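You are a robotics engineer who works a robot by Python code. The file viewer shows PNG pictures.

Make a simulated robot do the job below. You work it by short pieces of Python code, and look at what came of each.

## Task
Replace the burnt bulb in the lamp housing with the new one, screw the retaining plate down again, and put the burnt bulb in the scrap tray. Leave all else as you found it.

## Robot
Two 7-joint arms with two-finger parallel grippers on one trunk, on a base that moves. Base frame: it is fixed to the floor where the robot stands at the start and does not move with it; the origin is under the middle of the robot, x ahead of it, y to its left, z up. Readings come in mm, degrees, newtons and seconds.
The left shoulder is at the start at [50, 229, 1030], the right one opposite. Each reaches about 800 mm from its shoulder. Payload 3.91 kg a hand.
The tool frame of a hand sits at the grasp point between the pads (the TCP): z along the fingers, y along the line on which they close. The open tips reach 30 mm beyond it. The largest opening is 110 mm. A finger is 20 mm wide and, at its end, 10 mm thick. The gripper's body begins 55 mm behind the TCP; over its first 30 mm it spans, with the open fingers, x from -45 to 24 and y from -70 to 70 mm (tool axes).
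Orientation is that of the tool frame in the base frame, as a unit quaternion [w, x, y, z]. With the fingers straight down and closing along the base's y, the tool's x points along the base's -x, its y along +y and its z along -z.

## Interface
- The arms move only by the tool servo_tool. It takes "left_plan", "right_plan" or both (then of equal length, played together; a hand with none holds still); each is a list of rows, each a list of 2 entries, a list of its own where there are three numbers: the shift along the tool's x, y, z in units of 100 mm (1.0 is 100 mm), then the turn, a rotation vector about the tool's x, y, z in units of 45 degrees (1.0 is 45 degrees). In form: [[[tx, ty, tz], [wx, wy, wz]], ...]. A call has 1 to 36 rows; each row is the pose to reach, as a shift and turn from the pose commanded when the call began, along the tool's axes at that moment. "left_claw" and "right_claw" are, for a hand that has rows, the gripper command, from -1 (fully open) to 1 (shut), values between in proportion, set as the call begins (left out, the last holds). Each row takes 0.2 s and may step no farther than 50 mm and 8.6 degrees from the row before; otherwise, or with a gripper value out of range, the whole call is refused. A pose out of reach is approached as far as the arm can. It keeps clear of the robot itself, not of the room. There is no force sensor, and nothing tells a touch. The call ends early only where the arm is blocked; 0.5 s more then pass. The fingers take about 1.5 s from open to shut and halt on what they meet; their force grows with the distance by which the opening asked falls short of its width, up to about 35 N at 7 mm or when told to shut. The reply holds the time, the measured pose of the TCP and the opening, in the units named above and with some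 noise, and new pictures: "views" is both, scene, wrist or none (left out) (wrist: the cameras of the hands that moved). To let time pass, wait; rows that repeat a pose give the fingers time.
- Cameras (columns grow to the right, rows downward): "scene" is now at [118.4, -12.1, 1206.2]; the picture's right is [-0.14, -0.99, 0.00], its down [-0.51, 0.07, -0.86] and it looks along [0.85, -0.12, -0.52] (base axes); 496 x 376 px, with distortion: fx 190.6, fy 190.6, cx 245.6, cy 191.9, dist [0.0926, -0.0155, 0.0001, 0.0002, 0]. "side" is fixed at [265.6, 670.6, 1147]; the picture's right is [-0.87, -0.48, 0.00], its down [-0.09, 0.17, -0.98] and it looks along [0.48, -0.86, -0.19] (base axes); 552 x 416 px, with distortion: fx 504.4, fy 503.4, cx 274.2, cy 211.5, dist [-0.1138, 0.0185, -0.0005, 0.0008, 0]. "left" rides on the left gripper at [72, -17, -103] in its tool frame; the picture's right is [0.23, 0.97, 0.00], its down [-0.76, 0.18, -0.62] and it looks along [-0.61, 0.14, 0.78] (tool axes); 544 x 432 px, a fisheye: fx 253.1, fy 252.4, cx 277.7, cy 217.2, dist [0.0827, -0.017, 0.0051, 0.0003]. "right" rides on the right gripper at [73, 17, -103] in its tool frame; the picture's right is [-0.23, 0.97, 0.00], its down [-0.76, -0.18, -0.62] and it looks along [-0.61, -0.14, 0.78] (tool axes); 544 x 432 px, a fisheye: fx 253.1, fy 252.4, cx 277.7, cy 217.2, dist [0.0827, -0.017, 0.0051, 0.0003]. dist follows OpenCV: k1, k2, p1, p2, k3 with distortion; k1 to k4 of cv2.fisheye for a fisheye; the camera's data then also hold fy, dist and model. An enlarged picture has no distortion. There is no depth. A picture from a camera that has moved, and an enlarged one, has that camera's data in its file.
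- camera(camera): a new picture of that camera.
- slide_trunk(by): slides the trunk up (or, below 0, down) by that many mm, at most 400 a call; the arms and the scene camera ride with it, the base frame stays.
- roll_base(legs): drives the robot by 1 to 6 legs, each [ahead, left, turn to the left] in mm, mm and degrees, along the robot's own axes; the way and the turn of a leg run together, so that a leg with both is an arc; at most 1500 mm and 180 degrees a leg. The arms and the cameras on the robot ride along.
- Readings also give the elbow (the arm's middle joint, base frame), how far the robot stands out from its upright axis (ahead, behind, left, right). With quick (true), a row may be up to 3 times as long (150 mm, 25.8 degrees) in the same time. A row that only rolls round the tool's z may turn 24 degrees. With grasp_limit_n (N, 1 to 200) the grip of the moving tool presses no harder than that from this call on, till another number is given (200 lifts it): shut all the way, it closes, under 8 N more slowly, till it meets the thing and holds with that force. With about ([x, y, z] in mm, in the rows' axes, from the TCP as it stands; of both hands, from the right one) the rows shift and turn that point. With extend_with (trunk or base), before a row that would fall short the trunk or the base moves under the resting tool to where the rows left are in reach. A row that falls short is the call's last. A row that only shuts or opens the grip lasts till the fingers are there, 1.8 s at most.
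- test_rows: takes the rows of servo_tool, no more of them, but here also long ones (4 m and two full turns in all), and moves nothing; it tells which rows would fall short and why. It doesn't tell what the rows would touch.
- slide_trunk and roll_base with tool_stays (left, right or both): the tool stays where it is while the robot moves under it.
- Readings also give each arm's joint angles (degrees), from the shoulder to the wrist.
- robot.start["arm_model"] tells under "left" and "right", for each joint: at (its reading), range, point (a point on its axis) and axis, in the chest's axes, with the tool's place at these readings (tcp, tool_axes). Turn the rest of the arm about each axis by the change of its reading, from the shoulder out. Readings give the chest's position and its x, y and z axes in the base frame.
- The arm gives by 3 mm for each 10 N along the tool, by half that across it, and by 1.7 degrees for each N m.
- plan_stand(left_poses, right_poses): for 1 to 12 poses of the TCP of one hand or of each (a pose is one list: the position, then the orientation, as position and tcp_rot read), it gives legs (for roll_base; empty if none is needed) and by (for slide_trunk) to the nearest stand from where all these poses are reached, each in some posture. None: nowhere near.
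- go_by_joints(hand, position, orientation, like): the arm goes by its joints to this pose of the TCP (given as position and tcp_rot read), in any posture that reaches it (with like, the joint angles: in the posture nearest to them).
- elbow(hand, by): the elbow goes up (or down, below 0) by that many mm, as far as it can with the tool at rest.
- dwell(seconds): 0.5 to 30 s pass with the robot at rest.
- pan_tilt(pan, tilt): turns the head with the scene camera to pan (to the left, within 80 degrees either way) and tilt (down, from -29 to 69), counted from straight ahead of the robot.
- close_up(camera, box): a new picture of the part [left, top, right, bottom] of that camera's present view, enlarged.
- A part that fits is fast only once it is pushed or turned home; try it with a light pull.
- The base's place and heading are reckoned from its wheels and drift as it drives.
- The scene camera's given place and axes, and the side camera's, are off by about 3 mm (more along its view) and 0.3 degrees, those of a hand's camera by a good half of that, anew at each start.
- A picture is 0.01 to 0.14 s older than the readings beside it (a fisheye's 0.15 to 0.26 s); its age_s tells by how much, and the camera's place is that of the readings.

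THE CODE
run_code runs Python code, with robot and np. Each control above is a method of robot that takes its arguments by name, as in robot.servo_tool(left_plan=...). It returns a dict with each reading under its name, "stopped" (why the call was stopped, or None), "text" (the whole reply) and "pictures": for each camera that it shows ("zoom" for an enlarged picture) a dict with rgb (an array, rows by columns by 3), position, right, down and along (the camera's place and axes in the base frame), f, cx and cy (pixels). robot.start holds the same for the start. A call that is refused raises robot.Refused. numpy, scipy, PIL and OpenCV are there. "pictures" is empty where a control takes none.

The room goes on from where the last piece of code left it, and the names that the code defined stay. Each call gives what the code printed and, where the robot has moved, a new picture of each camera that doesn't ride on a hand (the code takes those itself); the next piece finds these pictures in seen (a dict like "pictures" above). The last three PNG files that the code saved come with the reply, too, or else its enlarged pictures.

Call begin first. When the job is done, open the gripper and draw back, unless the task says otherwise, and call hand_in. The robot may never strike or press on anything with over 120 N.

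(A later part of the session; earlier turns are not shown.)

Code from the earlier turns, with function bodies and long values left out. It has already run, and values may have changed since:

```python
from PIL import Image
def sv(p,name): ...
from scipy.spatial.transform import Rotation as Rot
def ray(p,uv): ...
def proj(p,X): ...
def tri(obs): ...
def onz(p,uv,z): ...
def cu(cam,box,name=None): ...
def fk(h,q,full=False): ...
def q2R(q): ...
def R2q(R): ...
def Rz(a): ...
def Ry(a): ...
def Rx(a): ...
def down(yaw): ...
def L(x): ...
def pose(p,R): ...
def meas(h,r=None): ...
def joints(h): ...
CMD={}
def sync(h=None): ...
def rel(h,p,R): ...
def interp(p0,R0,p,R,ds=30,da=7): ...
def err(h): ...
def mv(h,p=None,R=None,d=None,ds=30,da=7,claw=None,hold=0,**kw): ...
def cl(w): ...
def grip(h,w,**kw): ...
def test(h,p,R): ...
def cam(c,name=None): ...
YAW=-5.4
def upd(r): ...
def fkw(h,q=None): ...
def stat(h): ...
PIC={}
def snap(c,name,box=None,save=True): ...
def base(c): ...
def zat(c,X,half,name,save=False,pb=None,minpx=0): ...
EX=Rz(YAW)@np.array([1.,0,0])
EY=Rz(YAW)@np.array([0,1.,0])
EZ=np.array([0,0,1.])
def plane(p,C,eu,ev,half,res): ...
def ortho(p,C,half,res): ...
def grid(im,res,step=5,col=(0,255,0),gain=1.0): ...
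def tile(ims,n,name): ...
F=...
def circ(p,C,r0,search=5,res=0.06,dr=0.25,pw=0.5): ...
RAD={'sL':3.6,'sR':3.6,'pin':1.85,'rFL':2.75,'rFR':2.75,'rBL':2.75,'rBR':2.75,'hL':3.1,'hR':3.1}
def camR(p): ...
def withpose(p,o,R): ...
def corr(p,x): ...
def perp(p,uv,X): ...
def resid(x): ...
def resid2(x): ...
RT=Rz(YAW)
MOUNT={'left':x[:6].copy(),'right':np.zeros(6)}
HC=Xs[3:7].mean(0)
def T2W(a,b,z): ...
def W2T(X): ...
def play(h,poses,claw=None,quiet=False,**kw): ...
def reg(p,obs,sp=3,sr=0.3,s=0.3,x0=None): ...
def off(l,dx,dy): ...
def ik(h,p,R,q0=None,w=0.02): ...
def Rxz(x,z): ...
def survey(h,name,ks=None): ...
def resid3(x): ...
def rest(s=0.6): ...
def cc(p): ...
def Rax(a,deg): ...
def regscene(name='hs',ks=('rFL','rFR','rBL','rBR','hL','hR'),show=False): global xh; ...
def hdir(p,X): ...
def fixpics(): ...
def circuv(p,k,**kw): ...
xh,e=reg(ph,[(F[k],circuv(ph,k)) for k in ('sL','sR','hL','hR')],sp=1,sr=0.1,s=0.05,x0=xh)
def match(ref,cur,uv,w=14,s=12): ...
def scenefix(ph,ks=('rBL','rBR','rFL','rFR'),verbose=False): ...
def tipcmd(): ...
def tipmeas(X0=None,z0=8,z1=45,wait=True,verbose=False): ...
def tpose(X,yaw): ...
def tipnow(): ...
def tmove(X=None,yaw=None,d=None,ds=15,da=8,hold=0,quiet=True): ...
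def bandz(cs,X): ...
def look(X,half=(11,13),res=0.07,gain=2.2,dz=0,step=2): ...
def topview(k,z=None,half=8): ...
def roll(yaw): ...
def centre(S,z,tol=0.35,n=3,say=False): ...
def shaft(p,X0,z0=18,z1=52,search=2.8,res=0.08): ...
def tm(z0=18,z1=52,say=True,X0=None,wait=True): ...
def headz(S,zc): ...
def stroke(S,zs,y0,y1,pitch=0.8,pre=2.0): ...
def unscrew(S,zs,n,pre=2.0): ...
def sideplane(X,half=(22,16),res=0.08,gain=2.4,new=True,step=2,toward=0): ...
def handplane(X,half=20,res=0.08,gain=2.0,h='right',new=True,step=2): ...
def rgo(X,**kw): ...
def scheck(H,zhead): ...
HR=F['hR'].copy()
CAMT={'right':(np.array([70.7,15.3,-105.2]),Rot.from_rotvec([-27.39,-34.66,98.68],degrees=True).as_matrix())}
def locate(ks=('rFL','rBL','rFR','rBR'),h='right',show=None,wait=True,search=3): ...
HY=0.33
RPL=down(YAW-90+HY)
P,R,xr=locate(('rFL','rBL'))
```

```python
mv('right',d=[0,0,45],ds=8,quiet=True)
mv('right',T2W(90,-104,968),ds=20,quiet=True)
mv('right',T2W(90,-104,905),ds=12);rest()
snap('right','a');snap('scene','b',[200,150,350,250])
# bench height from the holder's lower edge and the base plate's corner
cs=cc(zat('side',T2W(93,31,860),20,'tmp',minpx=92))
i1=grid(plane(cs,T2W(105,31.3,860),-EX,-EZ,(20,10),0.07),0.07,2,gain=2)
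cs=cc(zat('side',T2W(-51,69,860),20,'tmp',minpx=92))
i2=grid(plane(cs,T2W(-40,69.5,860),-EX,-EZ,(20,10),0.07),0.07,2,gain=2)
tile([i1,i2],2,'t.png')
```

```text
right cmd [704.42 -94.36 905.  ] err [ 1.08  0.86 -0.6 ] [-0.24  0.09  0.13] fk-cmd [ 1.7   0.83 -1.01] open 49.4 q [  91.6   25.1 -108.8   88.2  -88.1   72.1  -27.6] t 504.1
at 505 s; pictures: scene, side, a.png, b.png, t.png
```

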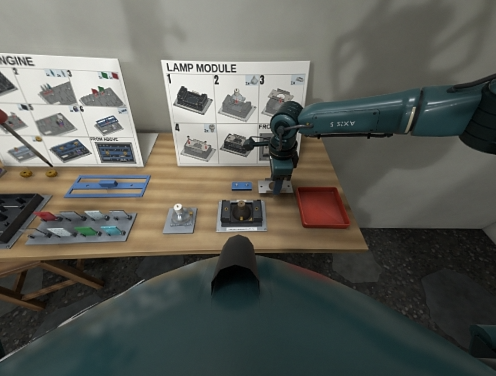

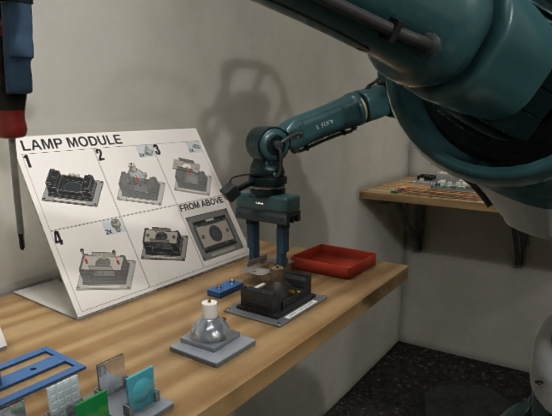

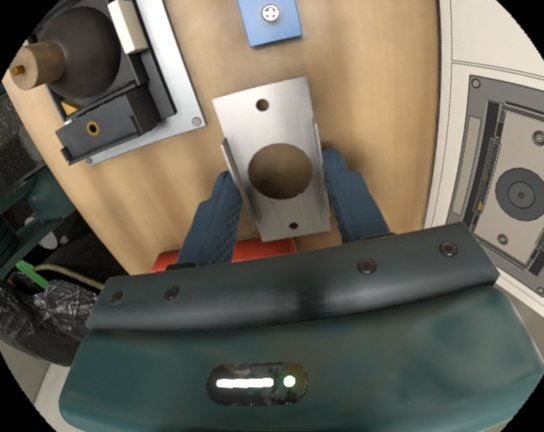

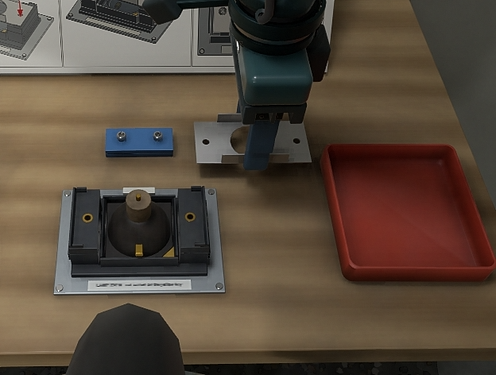

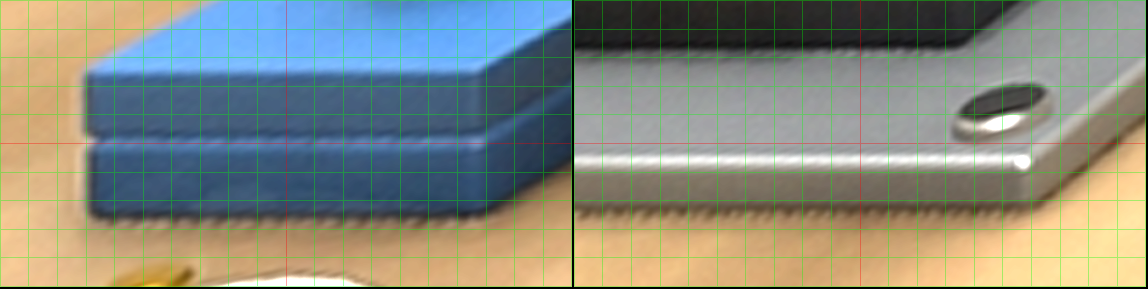

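```python
F['iL']=T2W(-0.28,41.82,890.8);F['iR']=T2W(0.17,-41.89,890.8);RAD['iL']=RAD['iR']=2.1
F['kR']=np.array([*F['hR'][:2],871.9]);F['kL']=np.array([*F['hL'][:2],871.9]);RAD['kR']=RAD['kL']=3.6
mv('right',T2W(90,-104,887),ds=4)
P,R,xr=locate(('rBR','kR'),show='u.png')
dz=884.0-P[2]-0.5;print(dz)
mv('right',d=[0,0,dz],ds=1.5);P,R,xr=locate(('rBR','kR'))
PLATE_PUT=(CMD['right'][0].copy(),P.copy(),R.copy())
zat('right',P-27*EZ+10*EY,65,'plp');PIC['plp']['x']=xr
grip('right',62);rest()
zat('right',P-27*EZ+10*EY,65,'plq')
tile([PIC[k]['rgb'] for k in('plg','plp','plq')],3,'t.png')
mv('right',d=[0,0,20],ds=6,quiet=True);mv('right',d=[0,0,60],ds=20)
```

```text
right cmd [704.42 -94.36 887.  ] err [-0.82  1.26  1.1 ] [-0.24  0.09  0.13] fk-cmd [0.24 1.32 0.73] open 49.4 q [  89.9   24.6 -109.5   87.4  -89.3   70.7  -27.4] t 506.0
locate ['rBR'] [0.03] TCP [  89.11 -102.14  887.46] minus cmd [-0.89  1.86  0.46] rot [-0.1  0.   0. ]
-3.956205440791564
right cmd [704.42 -94.36 883.04] err [1.28 1.26 1.96] [-0.24  0.09  0.13] fk-cmd [0.66 1.05 1.21] open 49.4 q [  89.5   24.5 -109.6   87.1  -89.6   70.4  -27.5] t 507.4
locate ['rBR'] [0.02] TCP [  89.67 -102.07  884.  ] minus cmd [-0.33  1.93  0.96] rot [-0.08 -0.   -0.07]
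right cmd [704.42 -94.36 883.04] err [1.18 1.26 2.06] [-0.24  0.09  0.13] fk-cmd [0.56 1.08 1.21] open 62.5 q [  89.5   24.5 -109.6   87.1  -89.6   70.4  -27.5] t 508.8
right cmd [704.42 -94.36 963.04] err [ 0.08 -0.84  1.86] [-0.25 -0.07  0.13] fk-cmd [-0.39  0.36  1.4 ] open 62.5 q [  97.5   26.6 -106.    90.7  -83.4   77.5  -27.7] t 511.8
at 512 s; pictures: scene, side, u.png, t.png
```

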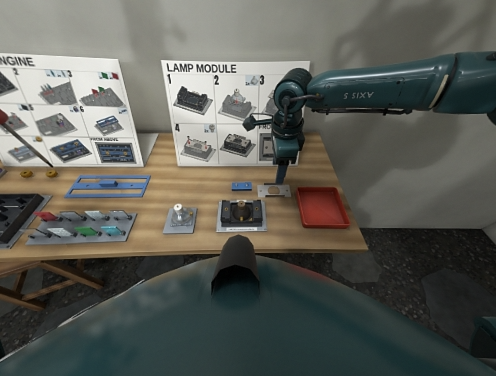

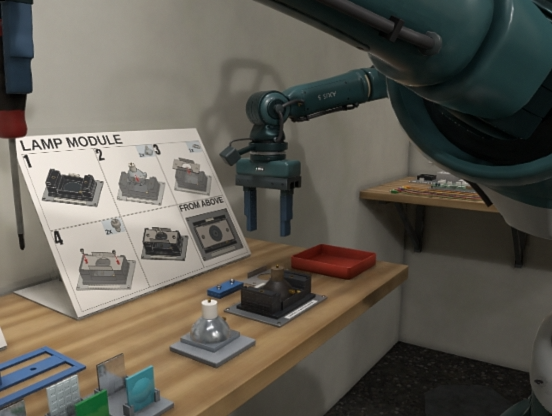

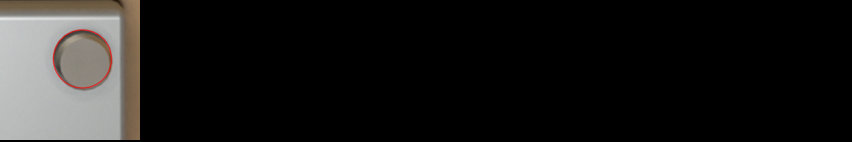

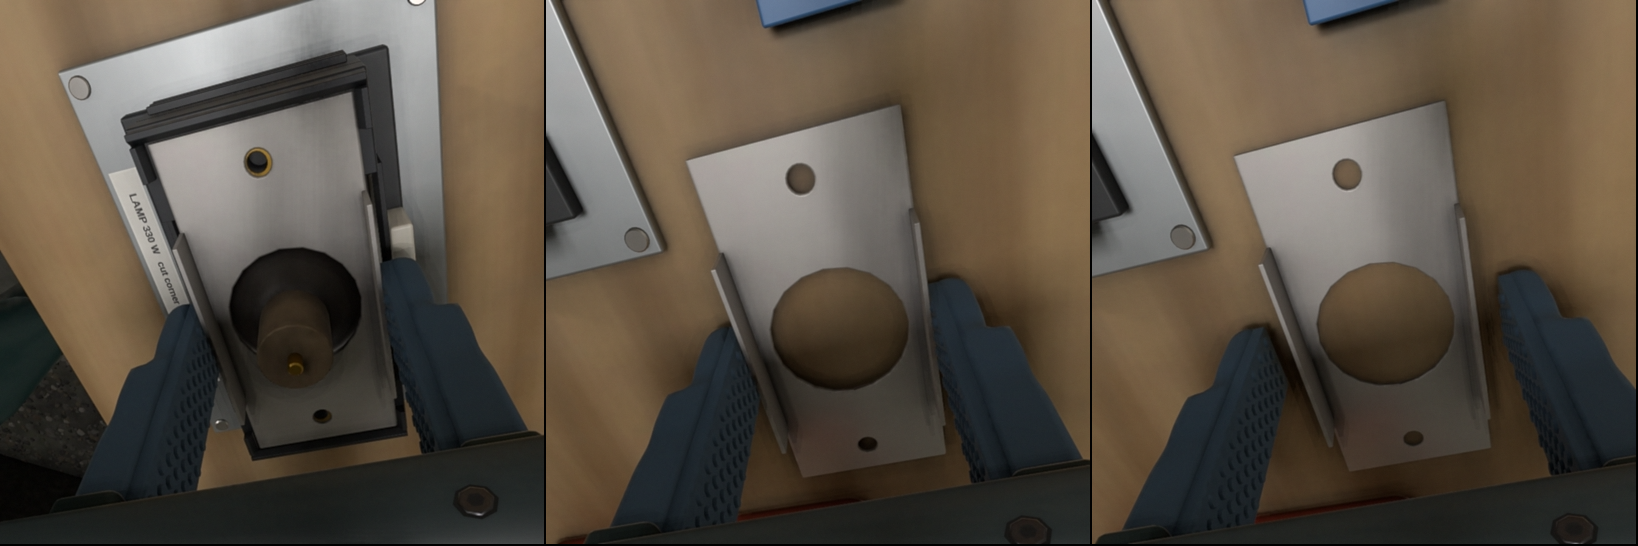

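```python
mv('right',T2W(-14,-60,985),claw=cl(80))
P,R,xr=locate(('rFL','rFR','rBR','rBL'))
zat('right',T2W(0,0,880),70,'ob1')
tile([grid(ortho(corr(PIC['ob1'],xr),T2W(0,0,870),(60,45),0.11),0.11,5,gain=2.2)],1,'t.png')
zat('side',T2W(0,0,885),50,'ob2',True,minpx=92)
cs=cc(PIC['ob2']);v,u=hdir(cs,HC)
tile([grid(plane(cs,T2W(0,0,900),u,-EZ,(35,28),0.08),0.08,2,gain=2.5)],1,'u.png')
```

```text
right cmd [605.02 -40.77 985.  ] err [ 1.08 -0.03 -0.6 ] [-0.25 -0.07  0.13] fk-cmd [ 1.25 -0.89  0.69] open 80.3 q [ 101.3   25.4 -104.6  111.5  -84.1   77.5   -6. ] t 513.2
locate ['rFR', 'rBR'] [0.12 0.1 ] TCP [-13.06 -59.02 985.39] minus cmd [0.94 0.98 0.39] rot [-0.04 -0.11 -0.11]
at 514 s; pictures: scene, side, t.png, ob2.png, u.png
```

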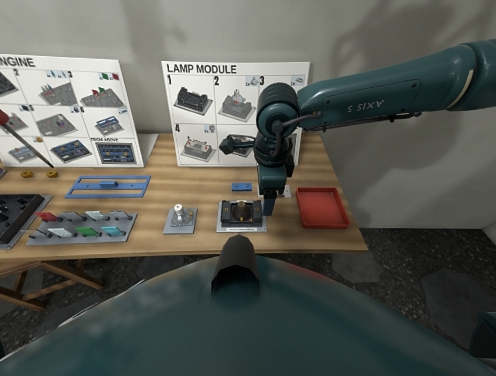

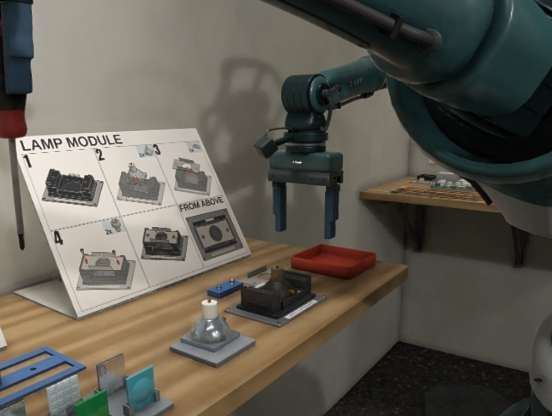

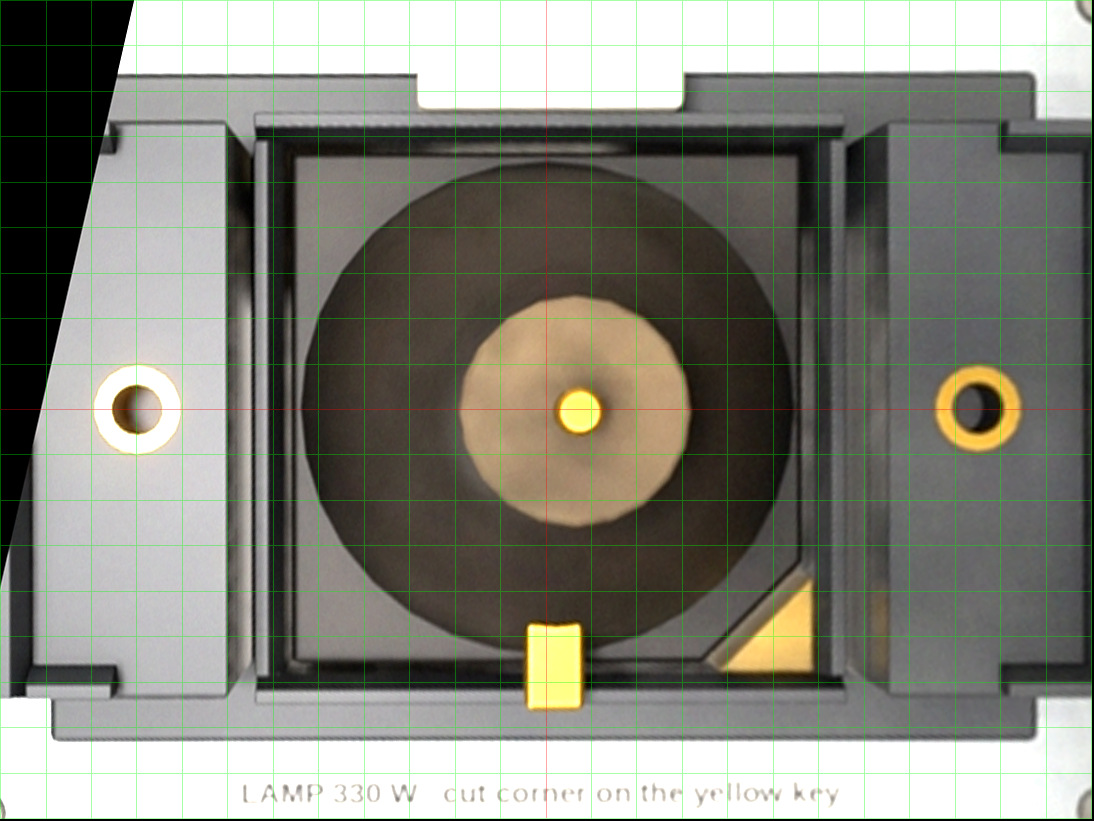

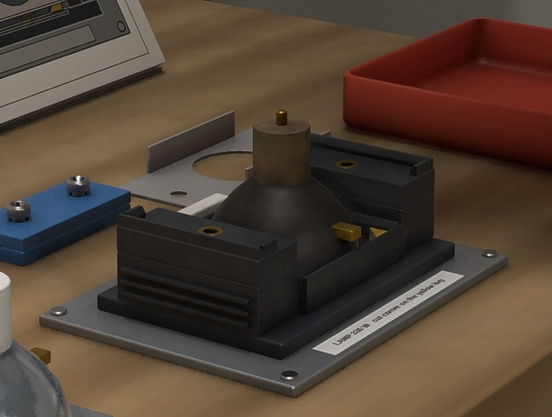

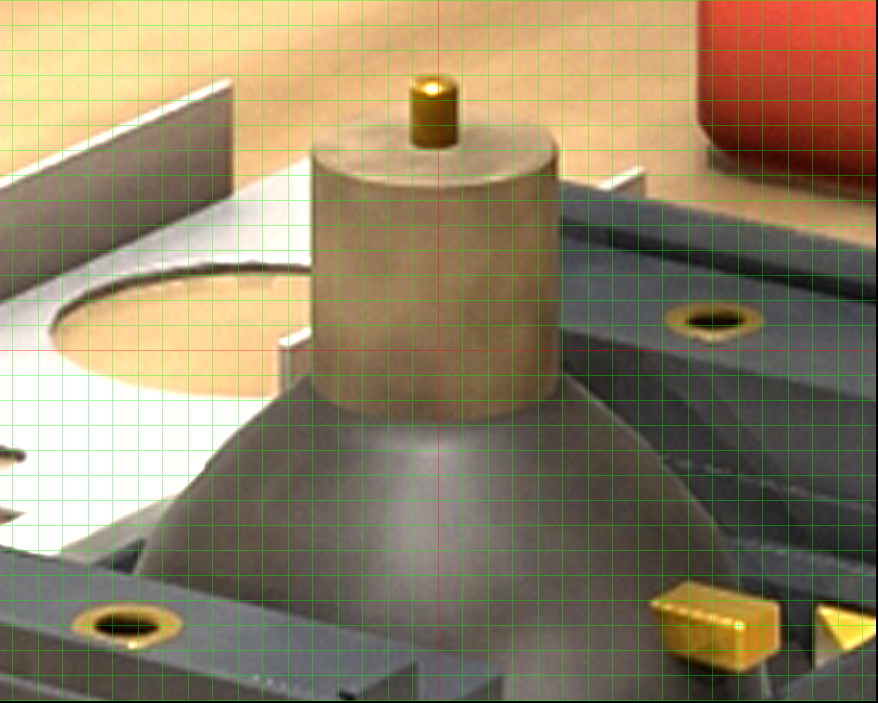

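```python
mv('right',T2W(-0.5,-0.8,965),claw=cl(34),quiet=True);mv('right',T2W(-0.5,-0.8,923.5),ds=7)
P,R,xr=locate(('rFL','rBL'))
play('right',[CMD['right']],1.0,grasp_limit_n=14);rest(0.5);stat('right')
P,R,xr=locate(('rFL','rBL'));BULB_SEAT=(CMD['right'][0].copy(),P.copy(),R.copy())
zat('right',T2W(0,10,885),65,'bg');PIC['bg']['x']=xr
mv('right',d=[0,0,8],ds=2,quiet=True);rest();zat('side',T2W(0,0,895),50,'a',True,minpx=100)
mv('right',d=[0,0,40],ds=6);rest()
zat('side',T2W(0,0,915),50,'b',True,minpx=100);zat('right',T2W(0,10,900),65,'c',True)
```

```text
right cmd [624.03  16.89 923.5 ] err [-1.83  1.11  0.9 ] [ 0.08 -0.08  0.29] fk-cmd [-1.52  1.8   2.63] open 33.9 q [  95.6   13.1 -108.1  100.3  -87.6   72.4   -4.2] t 516.5
locate ['rFL', 'rBL'] [0.06 0.07] TCP [ -1.83   0.45 925.9 ] minus cmd [-1.33  1.25  2.4 ] rot [ 0.13 -0.14  0.06]
right cmd [624.03  16.89 923.5 ] err [-1.33  1.01  0.5 ] [ 0.07 -0.25  0.13] fk-cmd [-0.93  1.14  1.57] open 18.6 q [  95.5   13.1 -108.2  100.2  -87.8   72.4   -4.2] t 518.2
right cmd [624.03  16.89 923.5 ] err [-0.53  1.01  1.1 ] [ 0.08 -0.08  0.13] fk-cmd [-1.14  1.68  2.06] open 18.5 q [  95.5   13.1 -108.1  100.2  -87.7   72.4   -4.3] t 518.7
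locate ['rFL', 'rBL'] [0.04 0.06] TCP [ -1.26   0.33 925.48] minus cmd [-0.76  1.13  1.98] rot [ 0.23 -0.22  0.02]
right cmd [624.03  16.89 971.5 ] err [-0.43  0.11  2.  ] [ 0.07 -0.25  0.13] fk-cmd [-0.71  0.97  2.63] open 18.5 q [  99.9   14.4 -104.   101.5  -82.9   76.8   -4.9] t 522.8
at 523 s; pictures: scene, side, a.png, b.png, c.png
```

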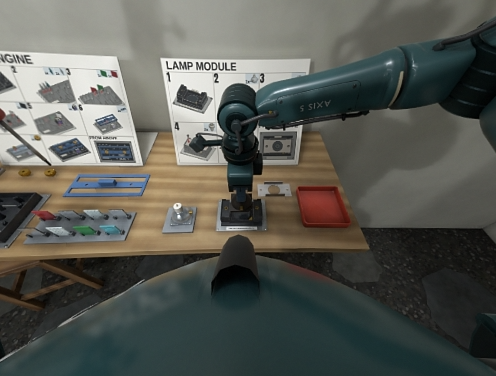

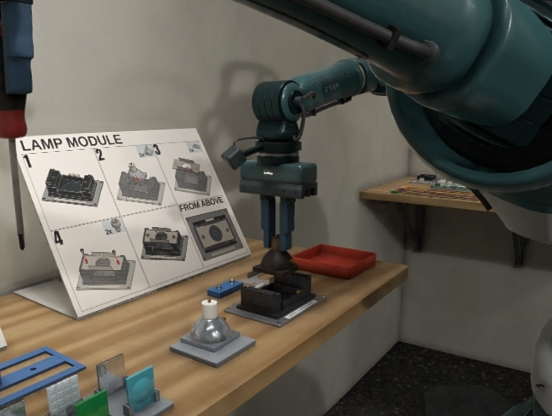

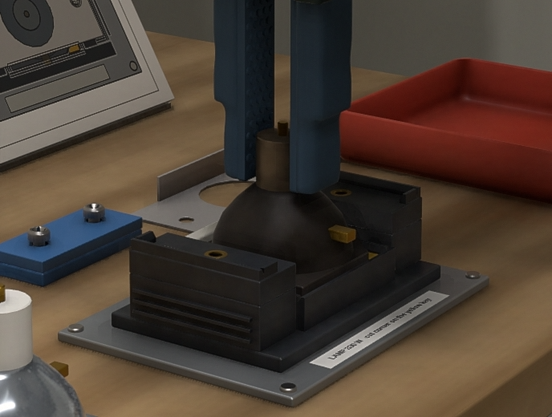

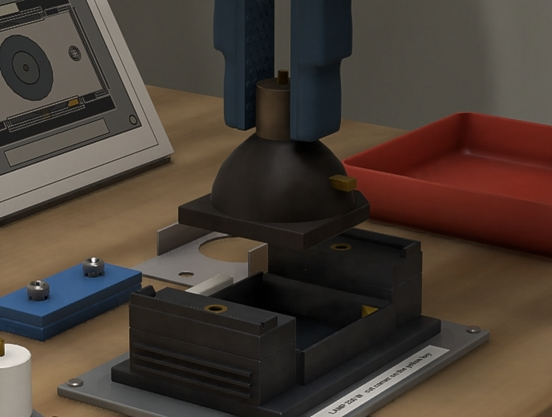

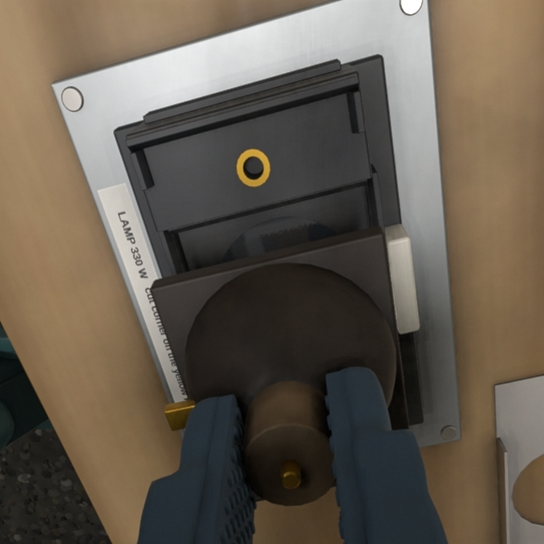

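```python
cs=cc(PIC['b'])
i1=grid(plane(cs,T2W(-1.3,28,915),-EX,-EZ,(35,14),0.08),0.08,2,gain=3)
ph=corr(snap('scene','tr',[280,170,370,240],False),xh)
i2=grid(ortho(ph,T2W(50,-235,878),(90,100),0.35),0.35,10,gain=1.3)
tile([i1,i2],1,'t.png')
mv('right',T2W(45,-235,975),ds=25);rest()
snap('right','a');zat('side',T2W(45,-235,890),70,'b',True,minpx=110)
```

```text
right cmd [ 647.29 -220.55  975.  ] err [ 0.61 -1.25  1.8 ] [ 0.07 -0.25  0.13] fk-cmd [0.08 1.64 2.7 ] open 18.5 q [ 102.4   51.6 -109.   107.8  -85.5   78.7  -35.7] t 525.9
at 526 s; pictures: scene, side, t.png, a.png, b.png
```

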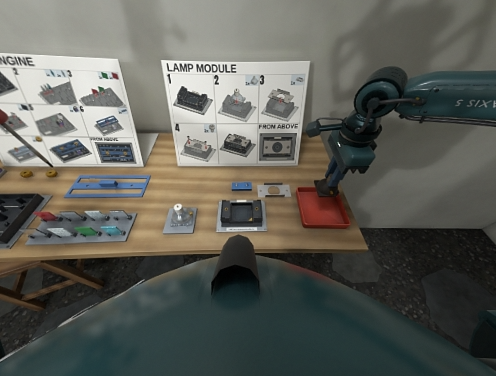

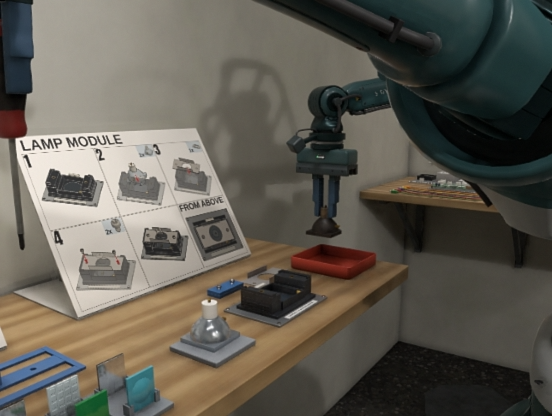

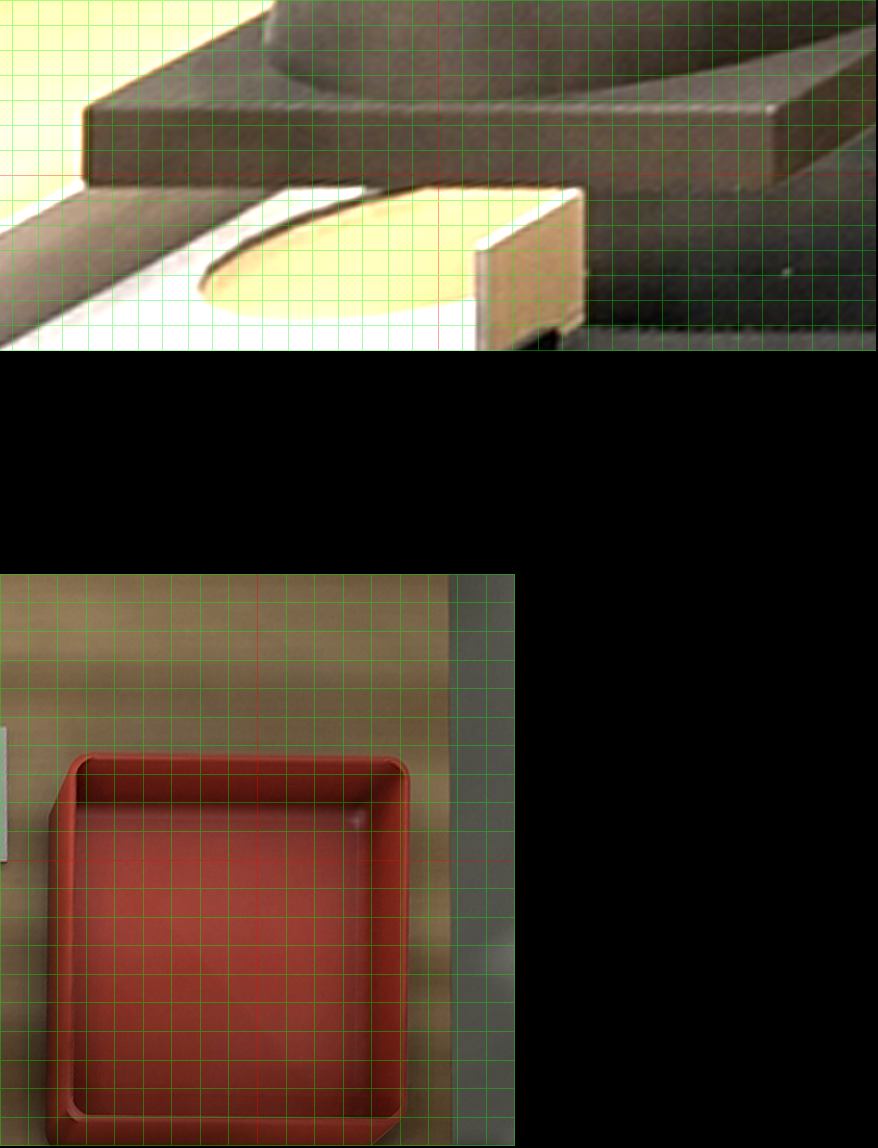

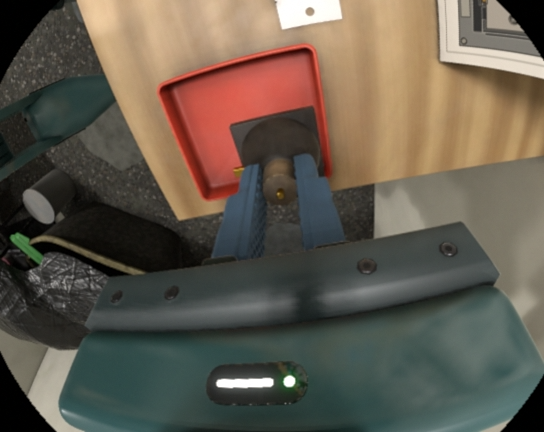

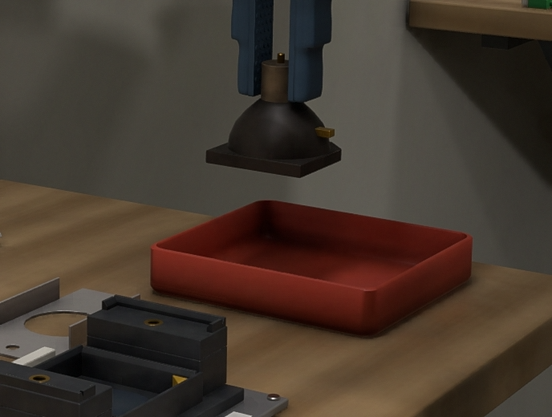

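```python
mv('right',T2W(22,-230,960),ds=15,quiet=True);mv('right',T2W(22,-230,921),ds=8)
ims=[]
for z in (919,917,915,913.5):
    mv('right',T2W(22,-230,z),ds=2);rest();ims.append(sideplane(T2W(22,-229,910),half=(14,14),res=0.09))
tile(ims,4,'t.png')
```

```text
right cmd [ 624.86 -213.41  921.  ] err [-0.66  0.11  1.1 ] [ 0.07 -0.25 -0.04] fk-cmd [-1.14  0.69  0.45] open 18.5 q [  97.8   51.9 -113.5  111.9  -92.1   72.   -30.8] t 528.6
right cmd [ 624.86 -213.41  919.  ] err [0.64 1.01 1.3 ] [ 0.07 -0.25 -0.04] fk-cmd [0.07 0.5  1.12] open 18.5 q [  97.6   51.8 -113.5  111.6  -92.2   71.8  -30.9] t 529.2
right cmd [ 624.86 -213.41  917.  ] err [ 0.04 -0.59  0.3 ] [ 0.08 -0.08 -0.04] fk-cmd [-0.8   0.84  1.4 ] open 18.5 q [  97.4   51.8 -113.6  111.7  -92.4   71.6  -30.8] t 530.4
right cmd [ 624.86 -213.41  915.  ] err [ 0.44 -0.49  2.1 ] [ 0.08  0.08 -0.04] fk-cmd [-0.65  0.27  3.06] open 18.5 q [  97.3   51.7 -113.6  111.4  -92.3   71.7  -31. ] t 531.5
right cmd [ 624.86 -213.41  913.5 ] err [-0.46  0.81  5.2 ] [ 0.08 -0.08 -0.04] fk-cmd [ 0.04 -0.44  4.85] open 18.5 q [  97.2   51.6 -113.5  111.4  -92.3   71.7  -31. ] t 532.5
!! large error (array([-0.46,  0.81,  5.2 ]), array([ 0.08, -0.08, -0.04]))
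clock: 532.5
left_position: [679.3, 404.7, 1198.0]
left_tcp_rot: [0.0, -0.674, 0.739, 0.0]
left_opening: 32.6
left_joint angles: [121.8, 66.7, -93.9, 92.2, -75.7, 114.6, -61.9]
left_elbow: [444.1, 538.1, 1259.9]
right_position: [624.4, -212.6, 918.7]
right_tcp_rot: [0.0, 0.738, 0.675, 0.001]
right_opening: 18.5
right_joint angles: [97.2, 51.6, -113.5, 111.4, -92.3, 71.7, -31.0]
right_elbow: [442.7, -431.7, 1206.0]
right joints allow a turn about the tool's z of: [200.0, -140.0]
trunk travel left (down, up): [-404.0, 99.0]
robot x, y, heading: [230.2, 50.6, -5.0]
stands out: [475.0, 295.0, 566.0, 530.0]
chest position: [227.9, 49.2, 1184.6]
chest axes: [[0.9959, -0.0906, 0.0008], [0.0906, 0.9959, -0.0002], [-0.0008, 0.0003, 1.0]]
head pan, tilt: [-1.0, 52.0]
at 533 s; pictures: scene, side, t.png
```

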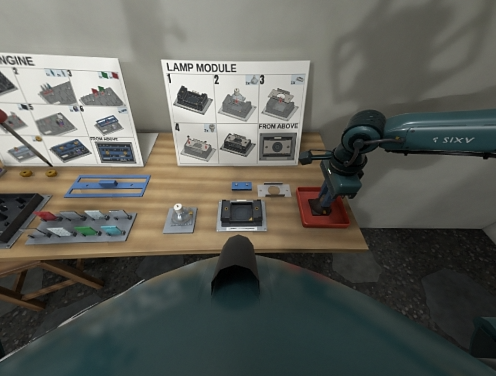

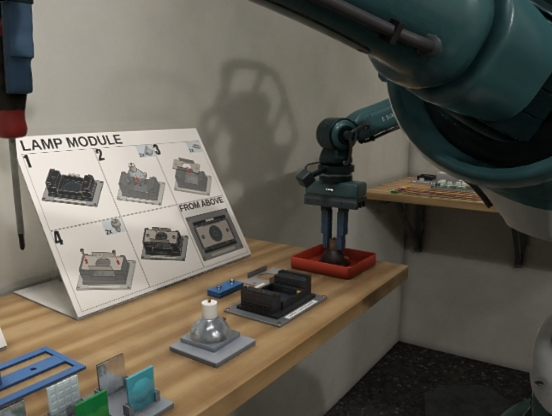

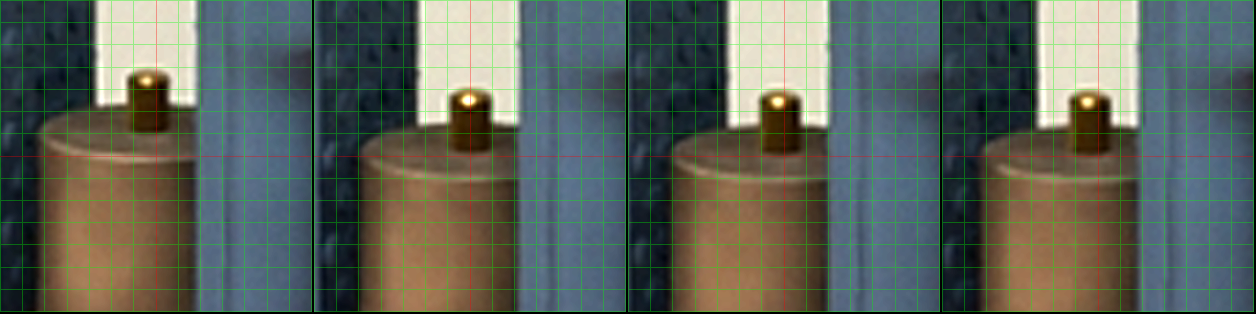

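```python
mv('right',T2W(22,-230,916.5),ds=2,quiet=True);grip('right',45);rest()
mv('right',T2W(22,-230,985),ds=12,quiet=True)
mv('right',T2W(-14,-60,985),claw=cl(80))
P,R,xr=locate(('rFL','rFR','rBR','rBL'))
zat('right',T2W(0,0,880),70,'pk');PIC['pk']['x']=xr
tile([grid(ortho(corr(PIC['pk'],xr),T2W(0,0,866),(45,40),0.1),0.1,5,gain=2.2)],1,'t.png')
mv('right',T2W(0,100,990),down(YAW-45),quiet=True)
mv('right',T2W(50,150,985),down(YAW));rest()
zat('right',T2W(-10,165,880),60,'nb')
tile([grid(ortho(cc(PIC['nb']),T2W(-10,165,872),(45,45),0.1),0.1,5,gain=1.3)],1,'u.png')
zat('side',T2W(-10,165,890),55,'nbs',True)
```

```text
right cmd [ 624.86 -213.41  916.5 ] err [-1.26  0.31  0.5 ] [ 0.08 -0.08 -0.04] fk-cmd [-1.46 -0.27 -0.29] open 44.5 q [  97.1   51.7 -113.6  111.5  -92.5   71.6  -30.8] t 534.8
right cmd [605.02 -40.77 985.  ] err [-1.72  1.07  2.7 ] [ 0.08 -0.08 -0.04] fk-cmd [-3.26  0.25  1.48] open 79.4 q [ 102.3   25.6 -104.8  112.2  -83.2   77.2   -5.7] t 538.8
locate ['rFR', 'rBR'] [0.14 0.12] TCP [-16.09 -58.9  987.16] minus cmd [-2.09  1.1   2.16] rot [ 0.2  -0.21 -0.11]
right cmd [688.5  162.27 985.  ] err [ 0.9  -1.17  0.7 ] [-0.01 -0.23  0.01] fk-cmd [ 0.57 -0.55  1.62] open 79.4 q [  94.2  -15.5  -97.7   58.3  -82.1   84.6 -106.6] t 544.0
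at 545 s; pictures: scene, side, t.png, u.png, nbs.png
```

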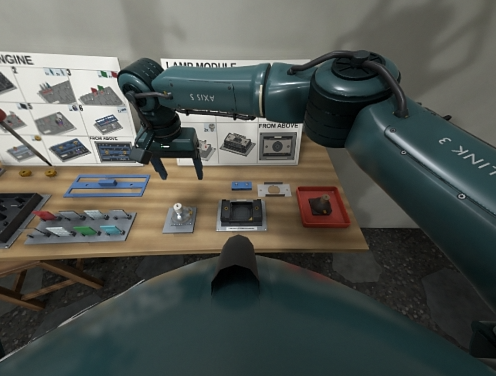

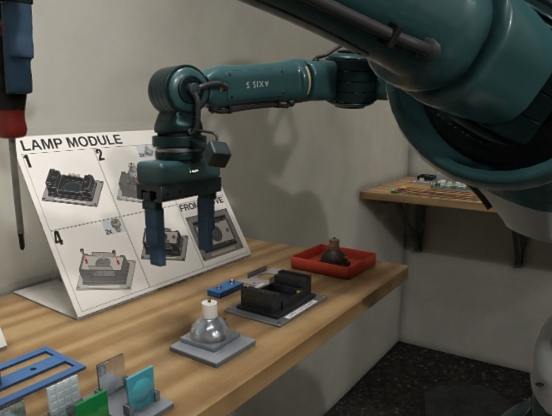

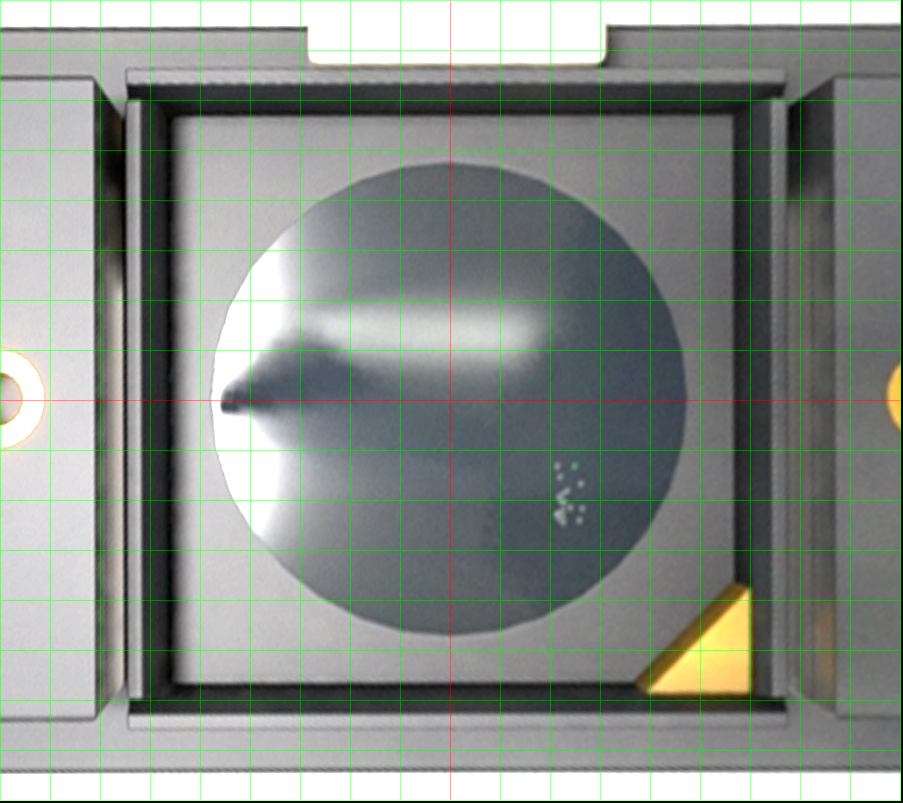

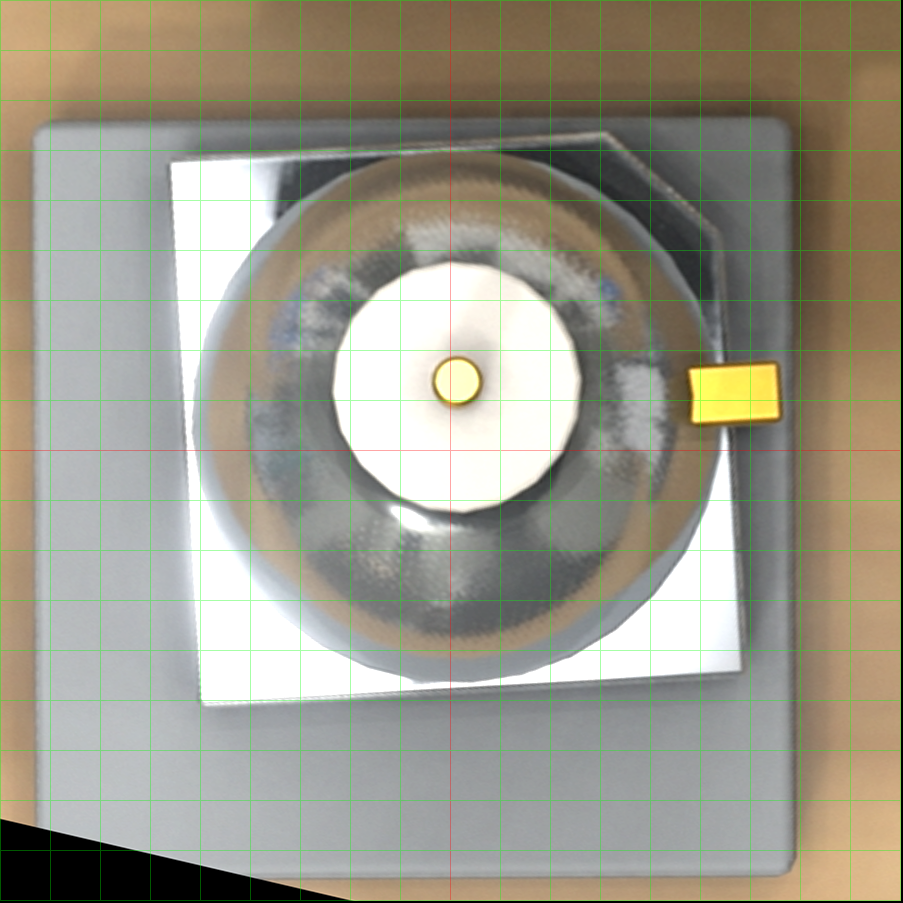

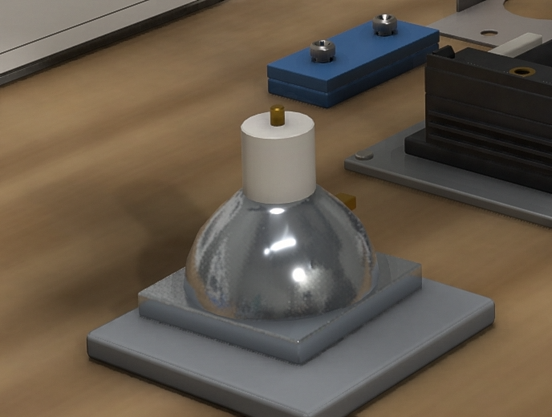

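```python
c=cc(PIC['nb']);uv=proj(c,T2W(-10+6.9,165-0.7,872))
X,e=tri([(c,uv),(cc(PIC['nbs']),(278,107))]);print(W2T(X),e);NB=X.copy()
RB=down(YAW+3.6)
mv('right',[NB[0],NB[1],965],RB,claw=cl(34));mv('right',[NB[0],NB[1],NB[2]+10],ds=7);rest()
pb_=zat('right',NB-25*EZ,55,'a',True)
c=cc(pb_);Xp=circ(c,NB,1.9,search=3)[0]
Rr=camR(c)@CAMT['right'][1].T;Pr=c['position']-Rr@CAMT['right'][0]
print('pin minus TCP',(Xp-Pr)@RT,'TCP-cmd',(Pr-CMD['right'][0])@RT)
zat('side',NB-10*EZ,40,'b',True,minpx=92)
```

```text
[ -6.7  164.22 919.03] [0.14 0.14]
right cmd [633.39 181.77 965.  ] err [-0.79 -1.97  1.1 ] [-0.   -0.11  0.08] fk-cmd [ 0.42 -2.06  2.07] open 63.4 q [ 93.3 -15.4 -98.9  69.7 -83.7  82.  -99. ] t 545.6
right cmd [633.39 181.77 929.03] err [1.31 0.03 2.17] [-0.11  0.12 -0.03] fk-cmd [ 1.48 -1.23  1.65] open 35.4 q [  89.6  -16.3 -101.9   67.9  -85.9   79.1  -99.5] t 547.3
pin minus TCP [ -3.91   1.37 -10.15] TCP-cmd [ 3.35 -0.31  0.15]
at 548 s; pictures: scene, side, a.png, b.png
```

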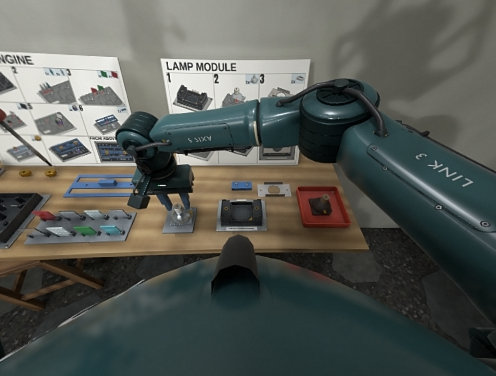

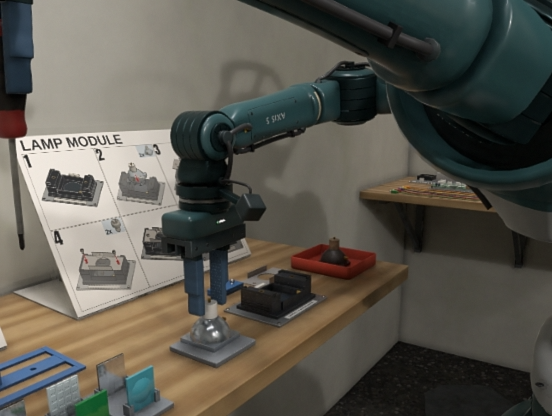

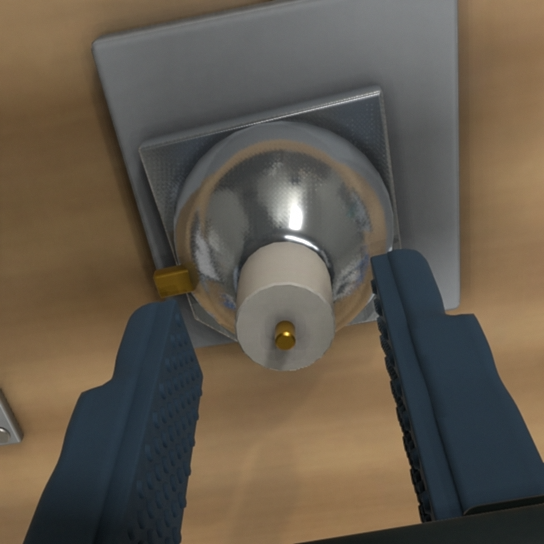

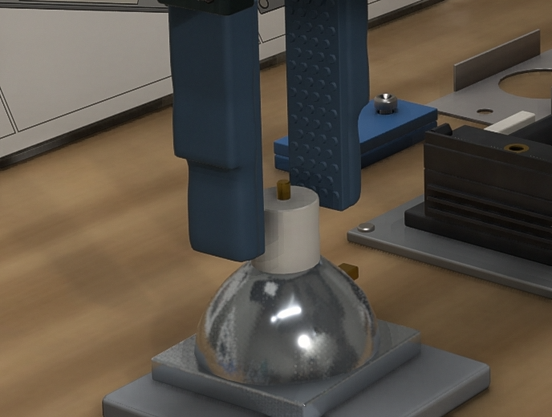

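```python
G=NB+(-2.7*EX+1.2*EY);G[2]=921.5
mv('right',G+[0,0,8],ds=4,quiet=True);mv('right',G,ds=3);rest()
c=cc(zat('right',NB-25*EZ,55,'a'));Xp=circ(c,NB,1.9,search=3)[0]
Rr=camR(c)@CAMT['right'][1].T;Pr=c['position']-Rr@CAMT['right'][0]
print('pin minus TCP',(Xp-Pr)@RT,'TCP-cmd',(Pr-CMD['right'][0])@RT)
play('right',[CMD['right']],1.0,grasp_limit_n=8);rest(0.3)
play('right',[CMD['right']]*3,1.0,grasp_limit_n=16)
mv('right',d=[0,0,8],ds=2,quiet=True);mv('right',d=[0,0,50],ds=10,quiet=True)
mv('right',T2W(0,90,980),down(YAW-45),da=6,quiet=True)
mv('right',T2W(0.5,-1,975),RPL,da=6,quiet=True)
mv('right',T2W(0.5,-1,958),ds=5)
P,R,xr=locate(('rFL','rBL'),show='u.png')
zat('right',P-50*EZ+10*EY,60,'a',True);PIC['a']['x']=xr
zat('side',T2W(0,0,900),50,'b',True,minpx=92)
```

```text
right cmd [630.82 183.22 921.5 ] err [2.08 0.38 1.6 ] [-0.11  0.12 -0.03] fk-cmd [ 0.78 -0.4   1.43] open 34.5 q [  88.8  -16.7 -102.5   67.9  -86.5   78.4  -99.1] t 549.5
pin minus TCP [-0.84  0.02 -1.97] TCP-cmd [ 1.36 -1.26 -0.5 ]
right cmd [630.82 183.22 921.5 ] err [2.28 0.48 1.3 ] [-0.11  0.12 -0.03] fk-cmd [ 1.04 -0.43  1.49] open 18.6 q [  88.8  -16.7 -102.5   67.8  -86.4   78.4  -99.1] t 551.7
Traceback (most recent call last):
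  File "code67", line 7, in <module>
    play('right',[CMD['right']],1.0,grasp_limit_n=8);rest(0.3)
                                                     ~~~~^^^^^
  File "code20", line 2, in rest
    def rest(s=0.6): return upd(robot.dwell(seconds=s))
                                ~~~~~~~~~~~^^^^^^^^^^^
Refused: 0.3 is not a number from 0.5 to 30
at 552 s; pictures: scene, side, 1096_zoom.png
```

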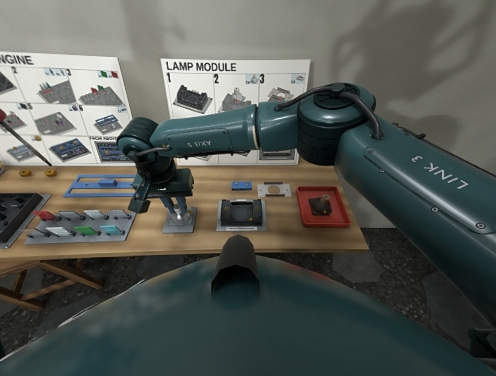

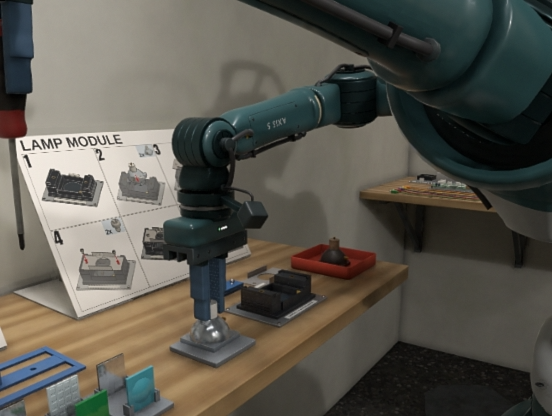

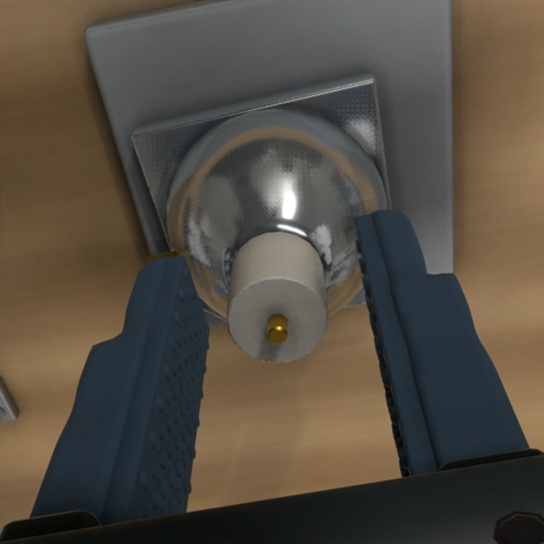

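```python
play('right',[CMD['right']]*3,1.0,grasp_limit_n=16)
mv('right',d=[0,0,8],ds=2,quiet=True);mv('right',d=[0,0,50],ds=10,quiet=True)
mv('right',T2W(0,90,980),down(YAW-45),da=6,quiet=True)
mv('right',T2W(0.5,-1,975),RPL,da=6,quiet=True)
mv('right',T2W(0.5,-1,955),ds=5)
P,R,xr=locate(('rFL','rBL'),show='u.png')
zat('right',P-50*EZ+10*EY,60,'a',True);PIC['a']['x']=xr
zat('side',T2W(0,0,900),50,'b',True,minpx=92)
```

```text
right cmd [630.82 183.22 921.5 ] err [2.28 0.48 1.3 ] [-0.11  0.12 -0.03] fk-cmd [ 1.07 -0.43  1.53] open 18.6 q [  88.8  -16.7 -102.5   67.8  -86.4   78.4  -99.2] t 552.4
right cmd [625.01  16.6  955.  ] err [-0.01  1.    0.4 ] [-0.25 -0.07  0.13] fk-cmd [ 0.52  1.82 -0.01] open 18.6 q [  98.6   13.5 -106.3  100.6  -84.2   74.8   -5.1] t 560.3
locate ['rFL', 'rBL'] [0.07 0.06] TCP [  0.68   0.27 956.26] minus cmd [0.18 1.27 1.26] rot [-0.18  0.03  0.1 ]
at 561 s; pictures: scene, side, u.png, a.png, b.png
```

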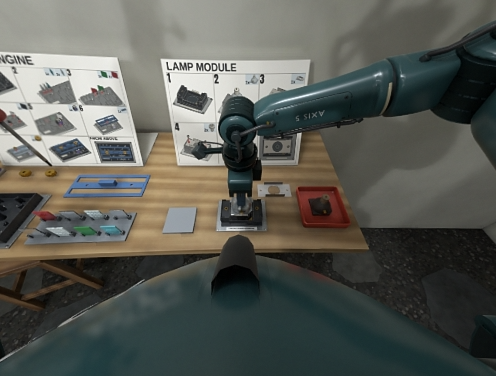

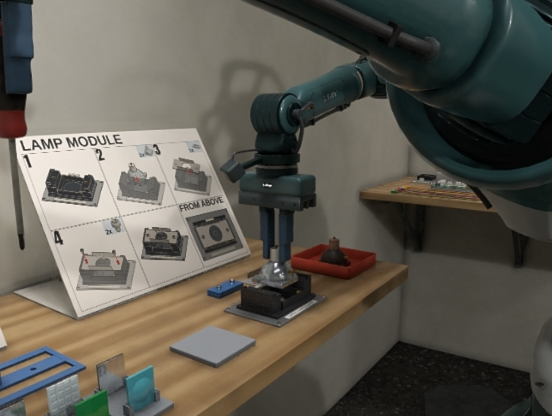

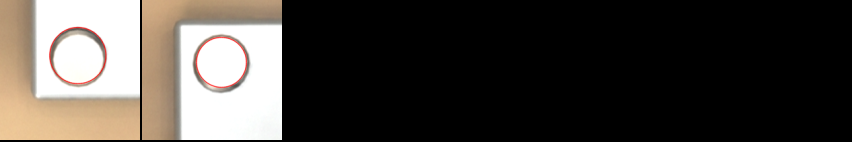

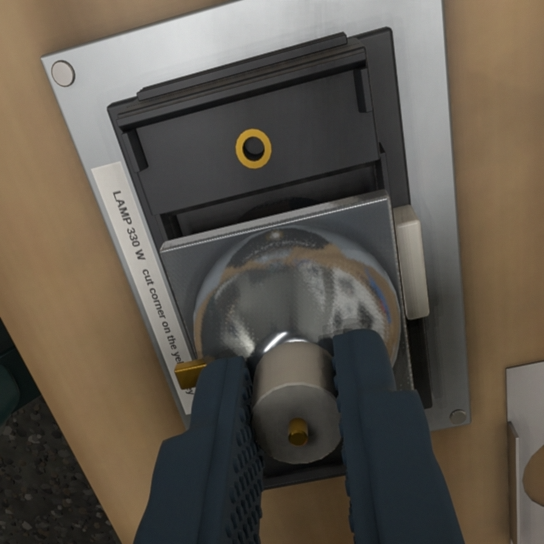

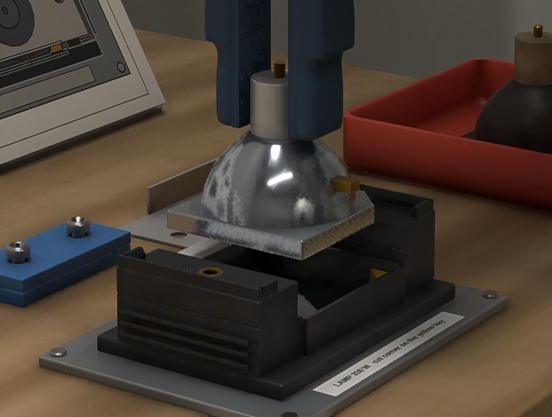

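```python
def bulbcheck(ztop,xr,P):
    c=corr(zat('right',P-50*EZ+10*EY,45,'tmp'),xr);cs=cc(zat('side',T2W(0,0,ztop),40,'tmp2',minpx=92))
    i1=grid(ortho(c,T2W(0,0,ztop),(35,35),0.08),0.08,2.5,gain=1.5)
    i2=grid(plane(cs,T2W(0,27.5,ztop),-EX,-EZ,(35,11),0.08),0.08,2.5,gain=2)
    i3=grid(plane(cs,T2W(-27.5,0,ztop),-EY,-EZ,(35,11),0.08),0.08,2.5,gain=2)
    Image.fromarray(np.vstack([i1,i2,i3])).save('t.png')
bulbcheck(903.5,xr,P)
```

```text
at 561 s; pictures: t.png
```

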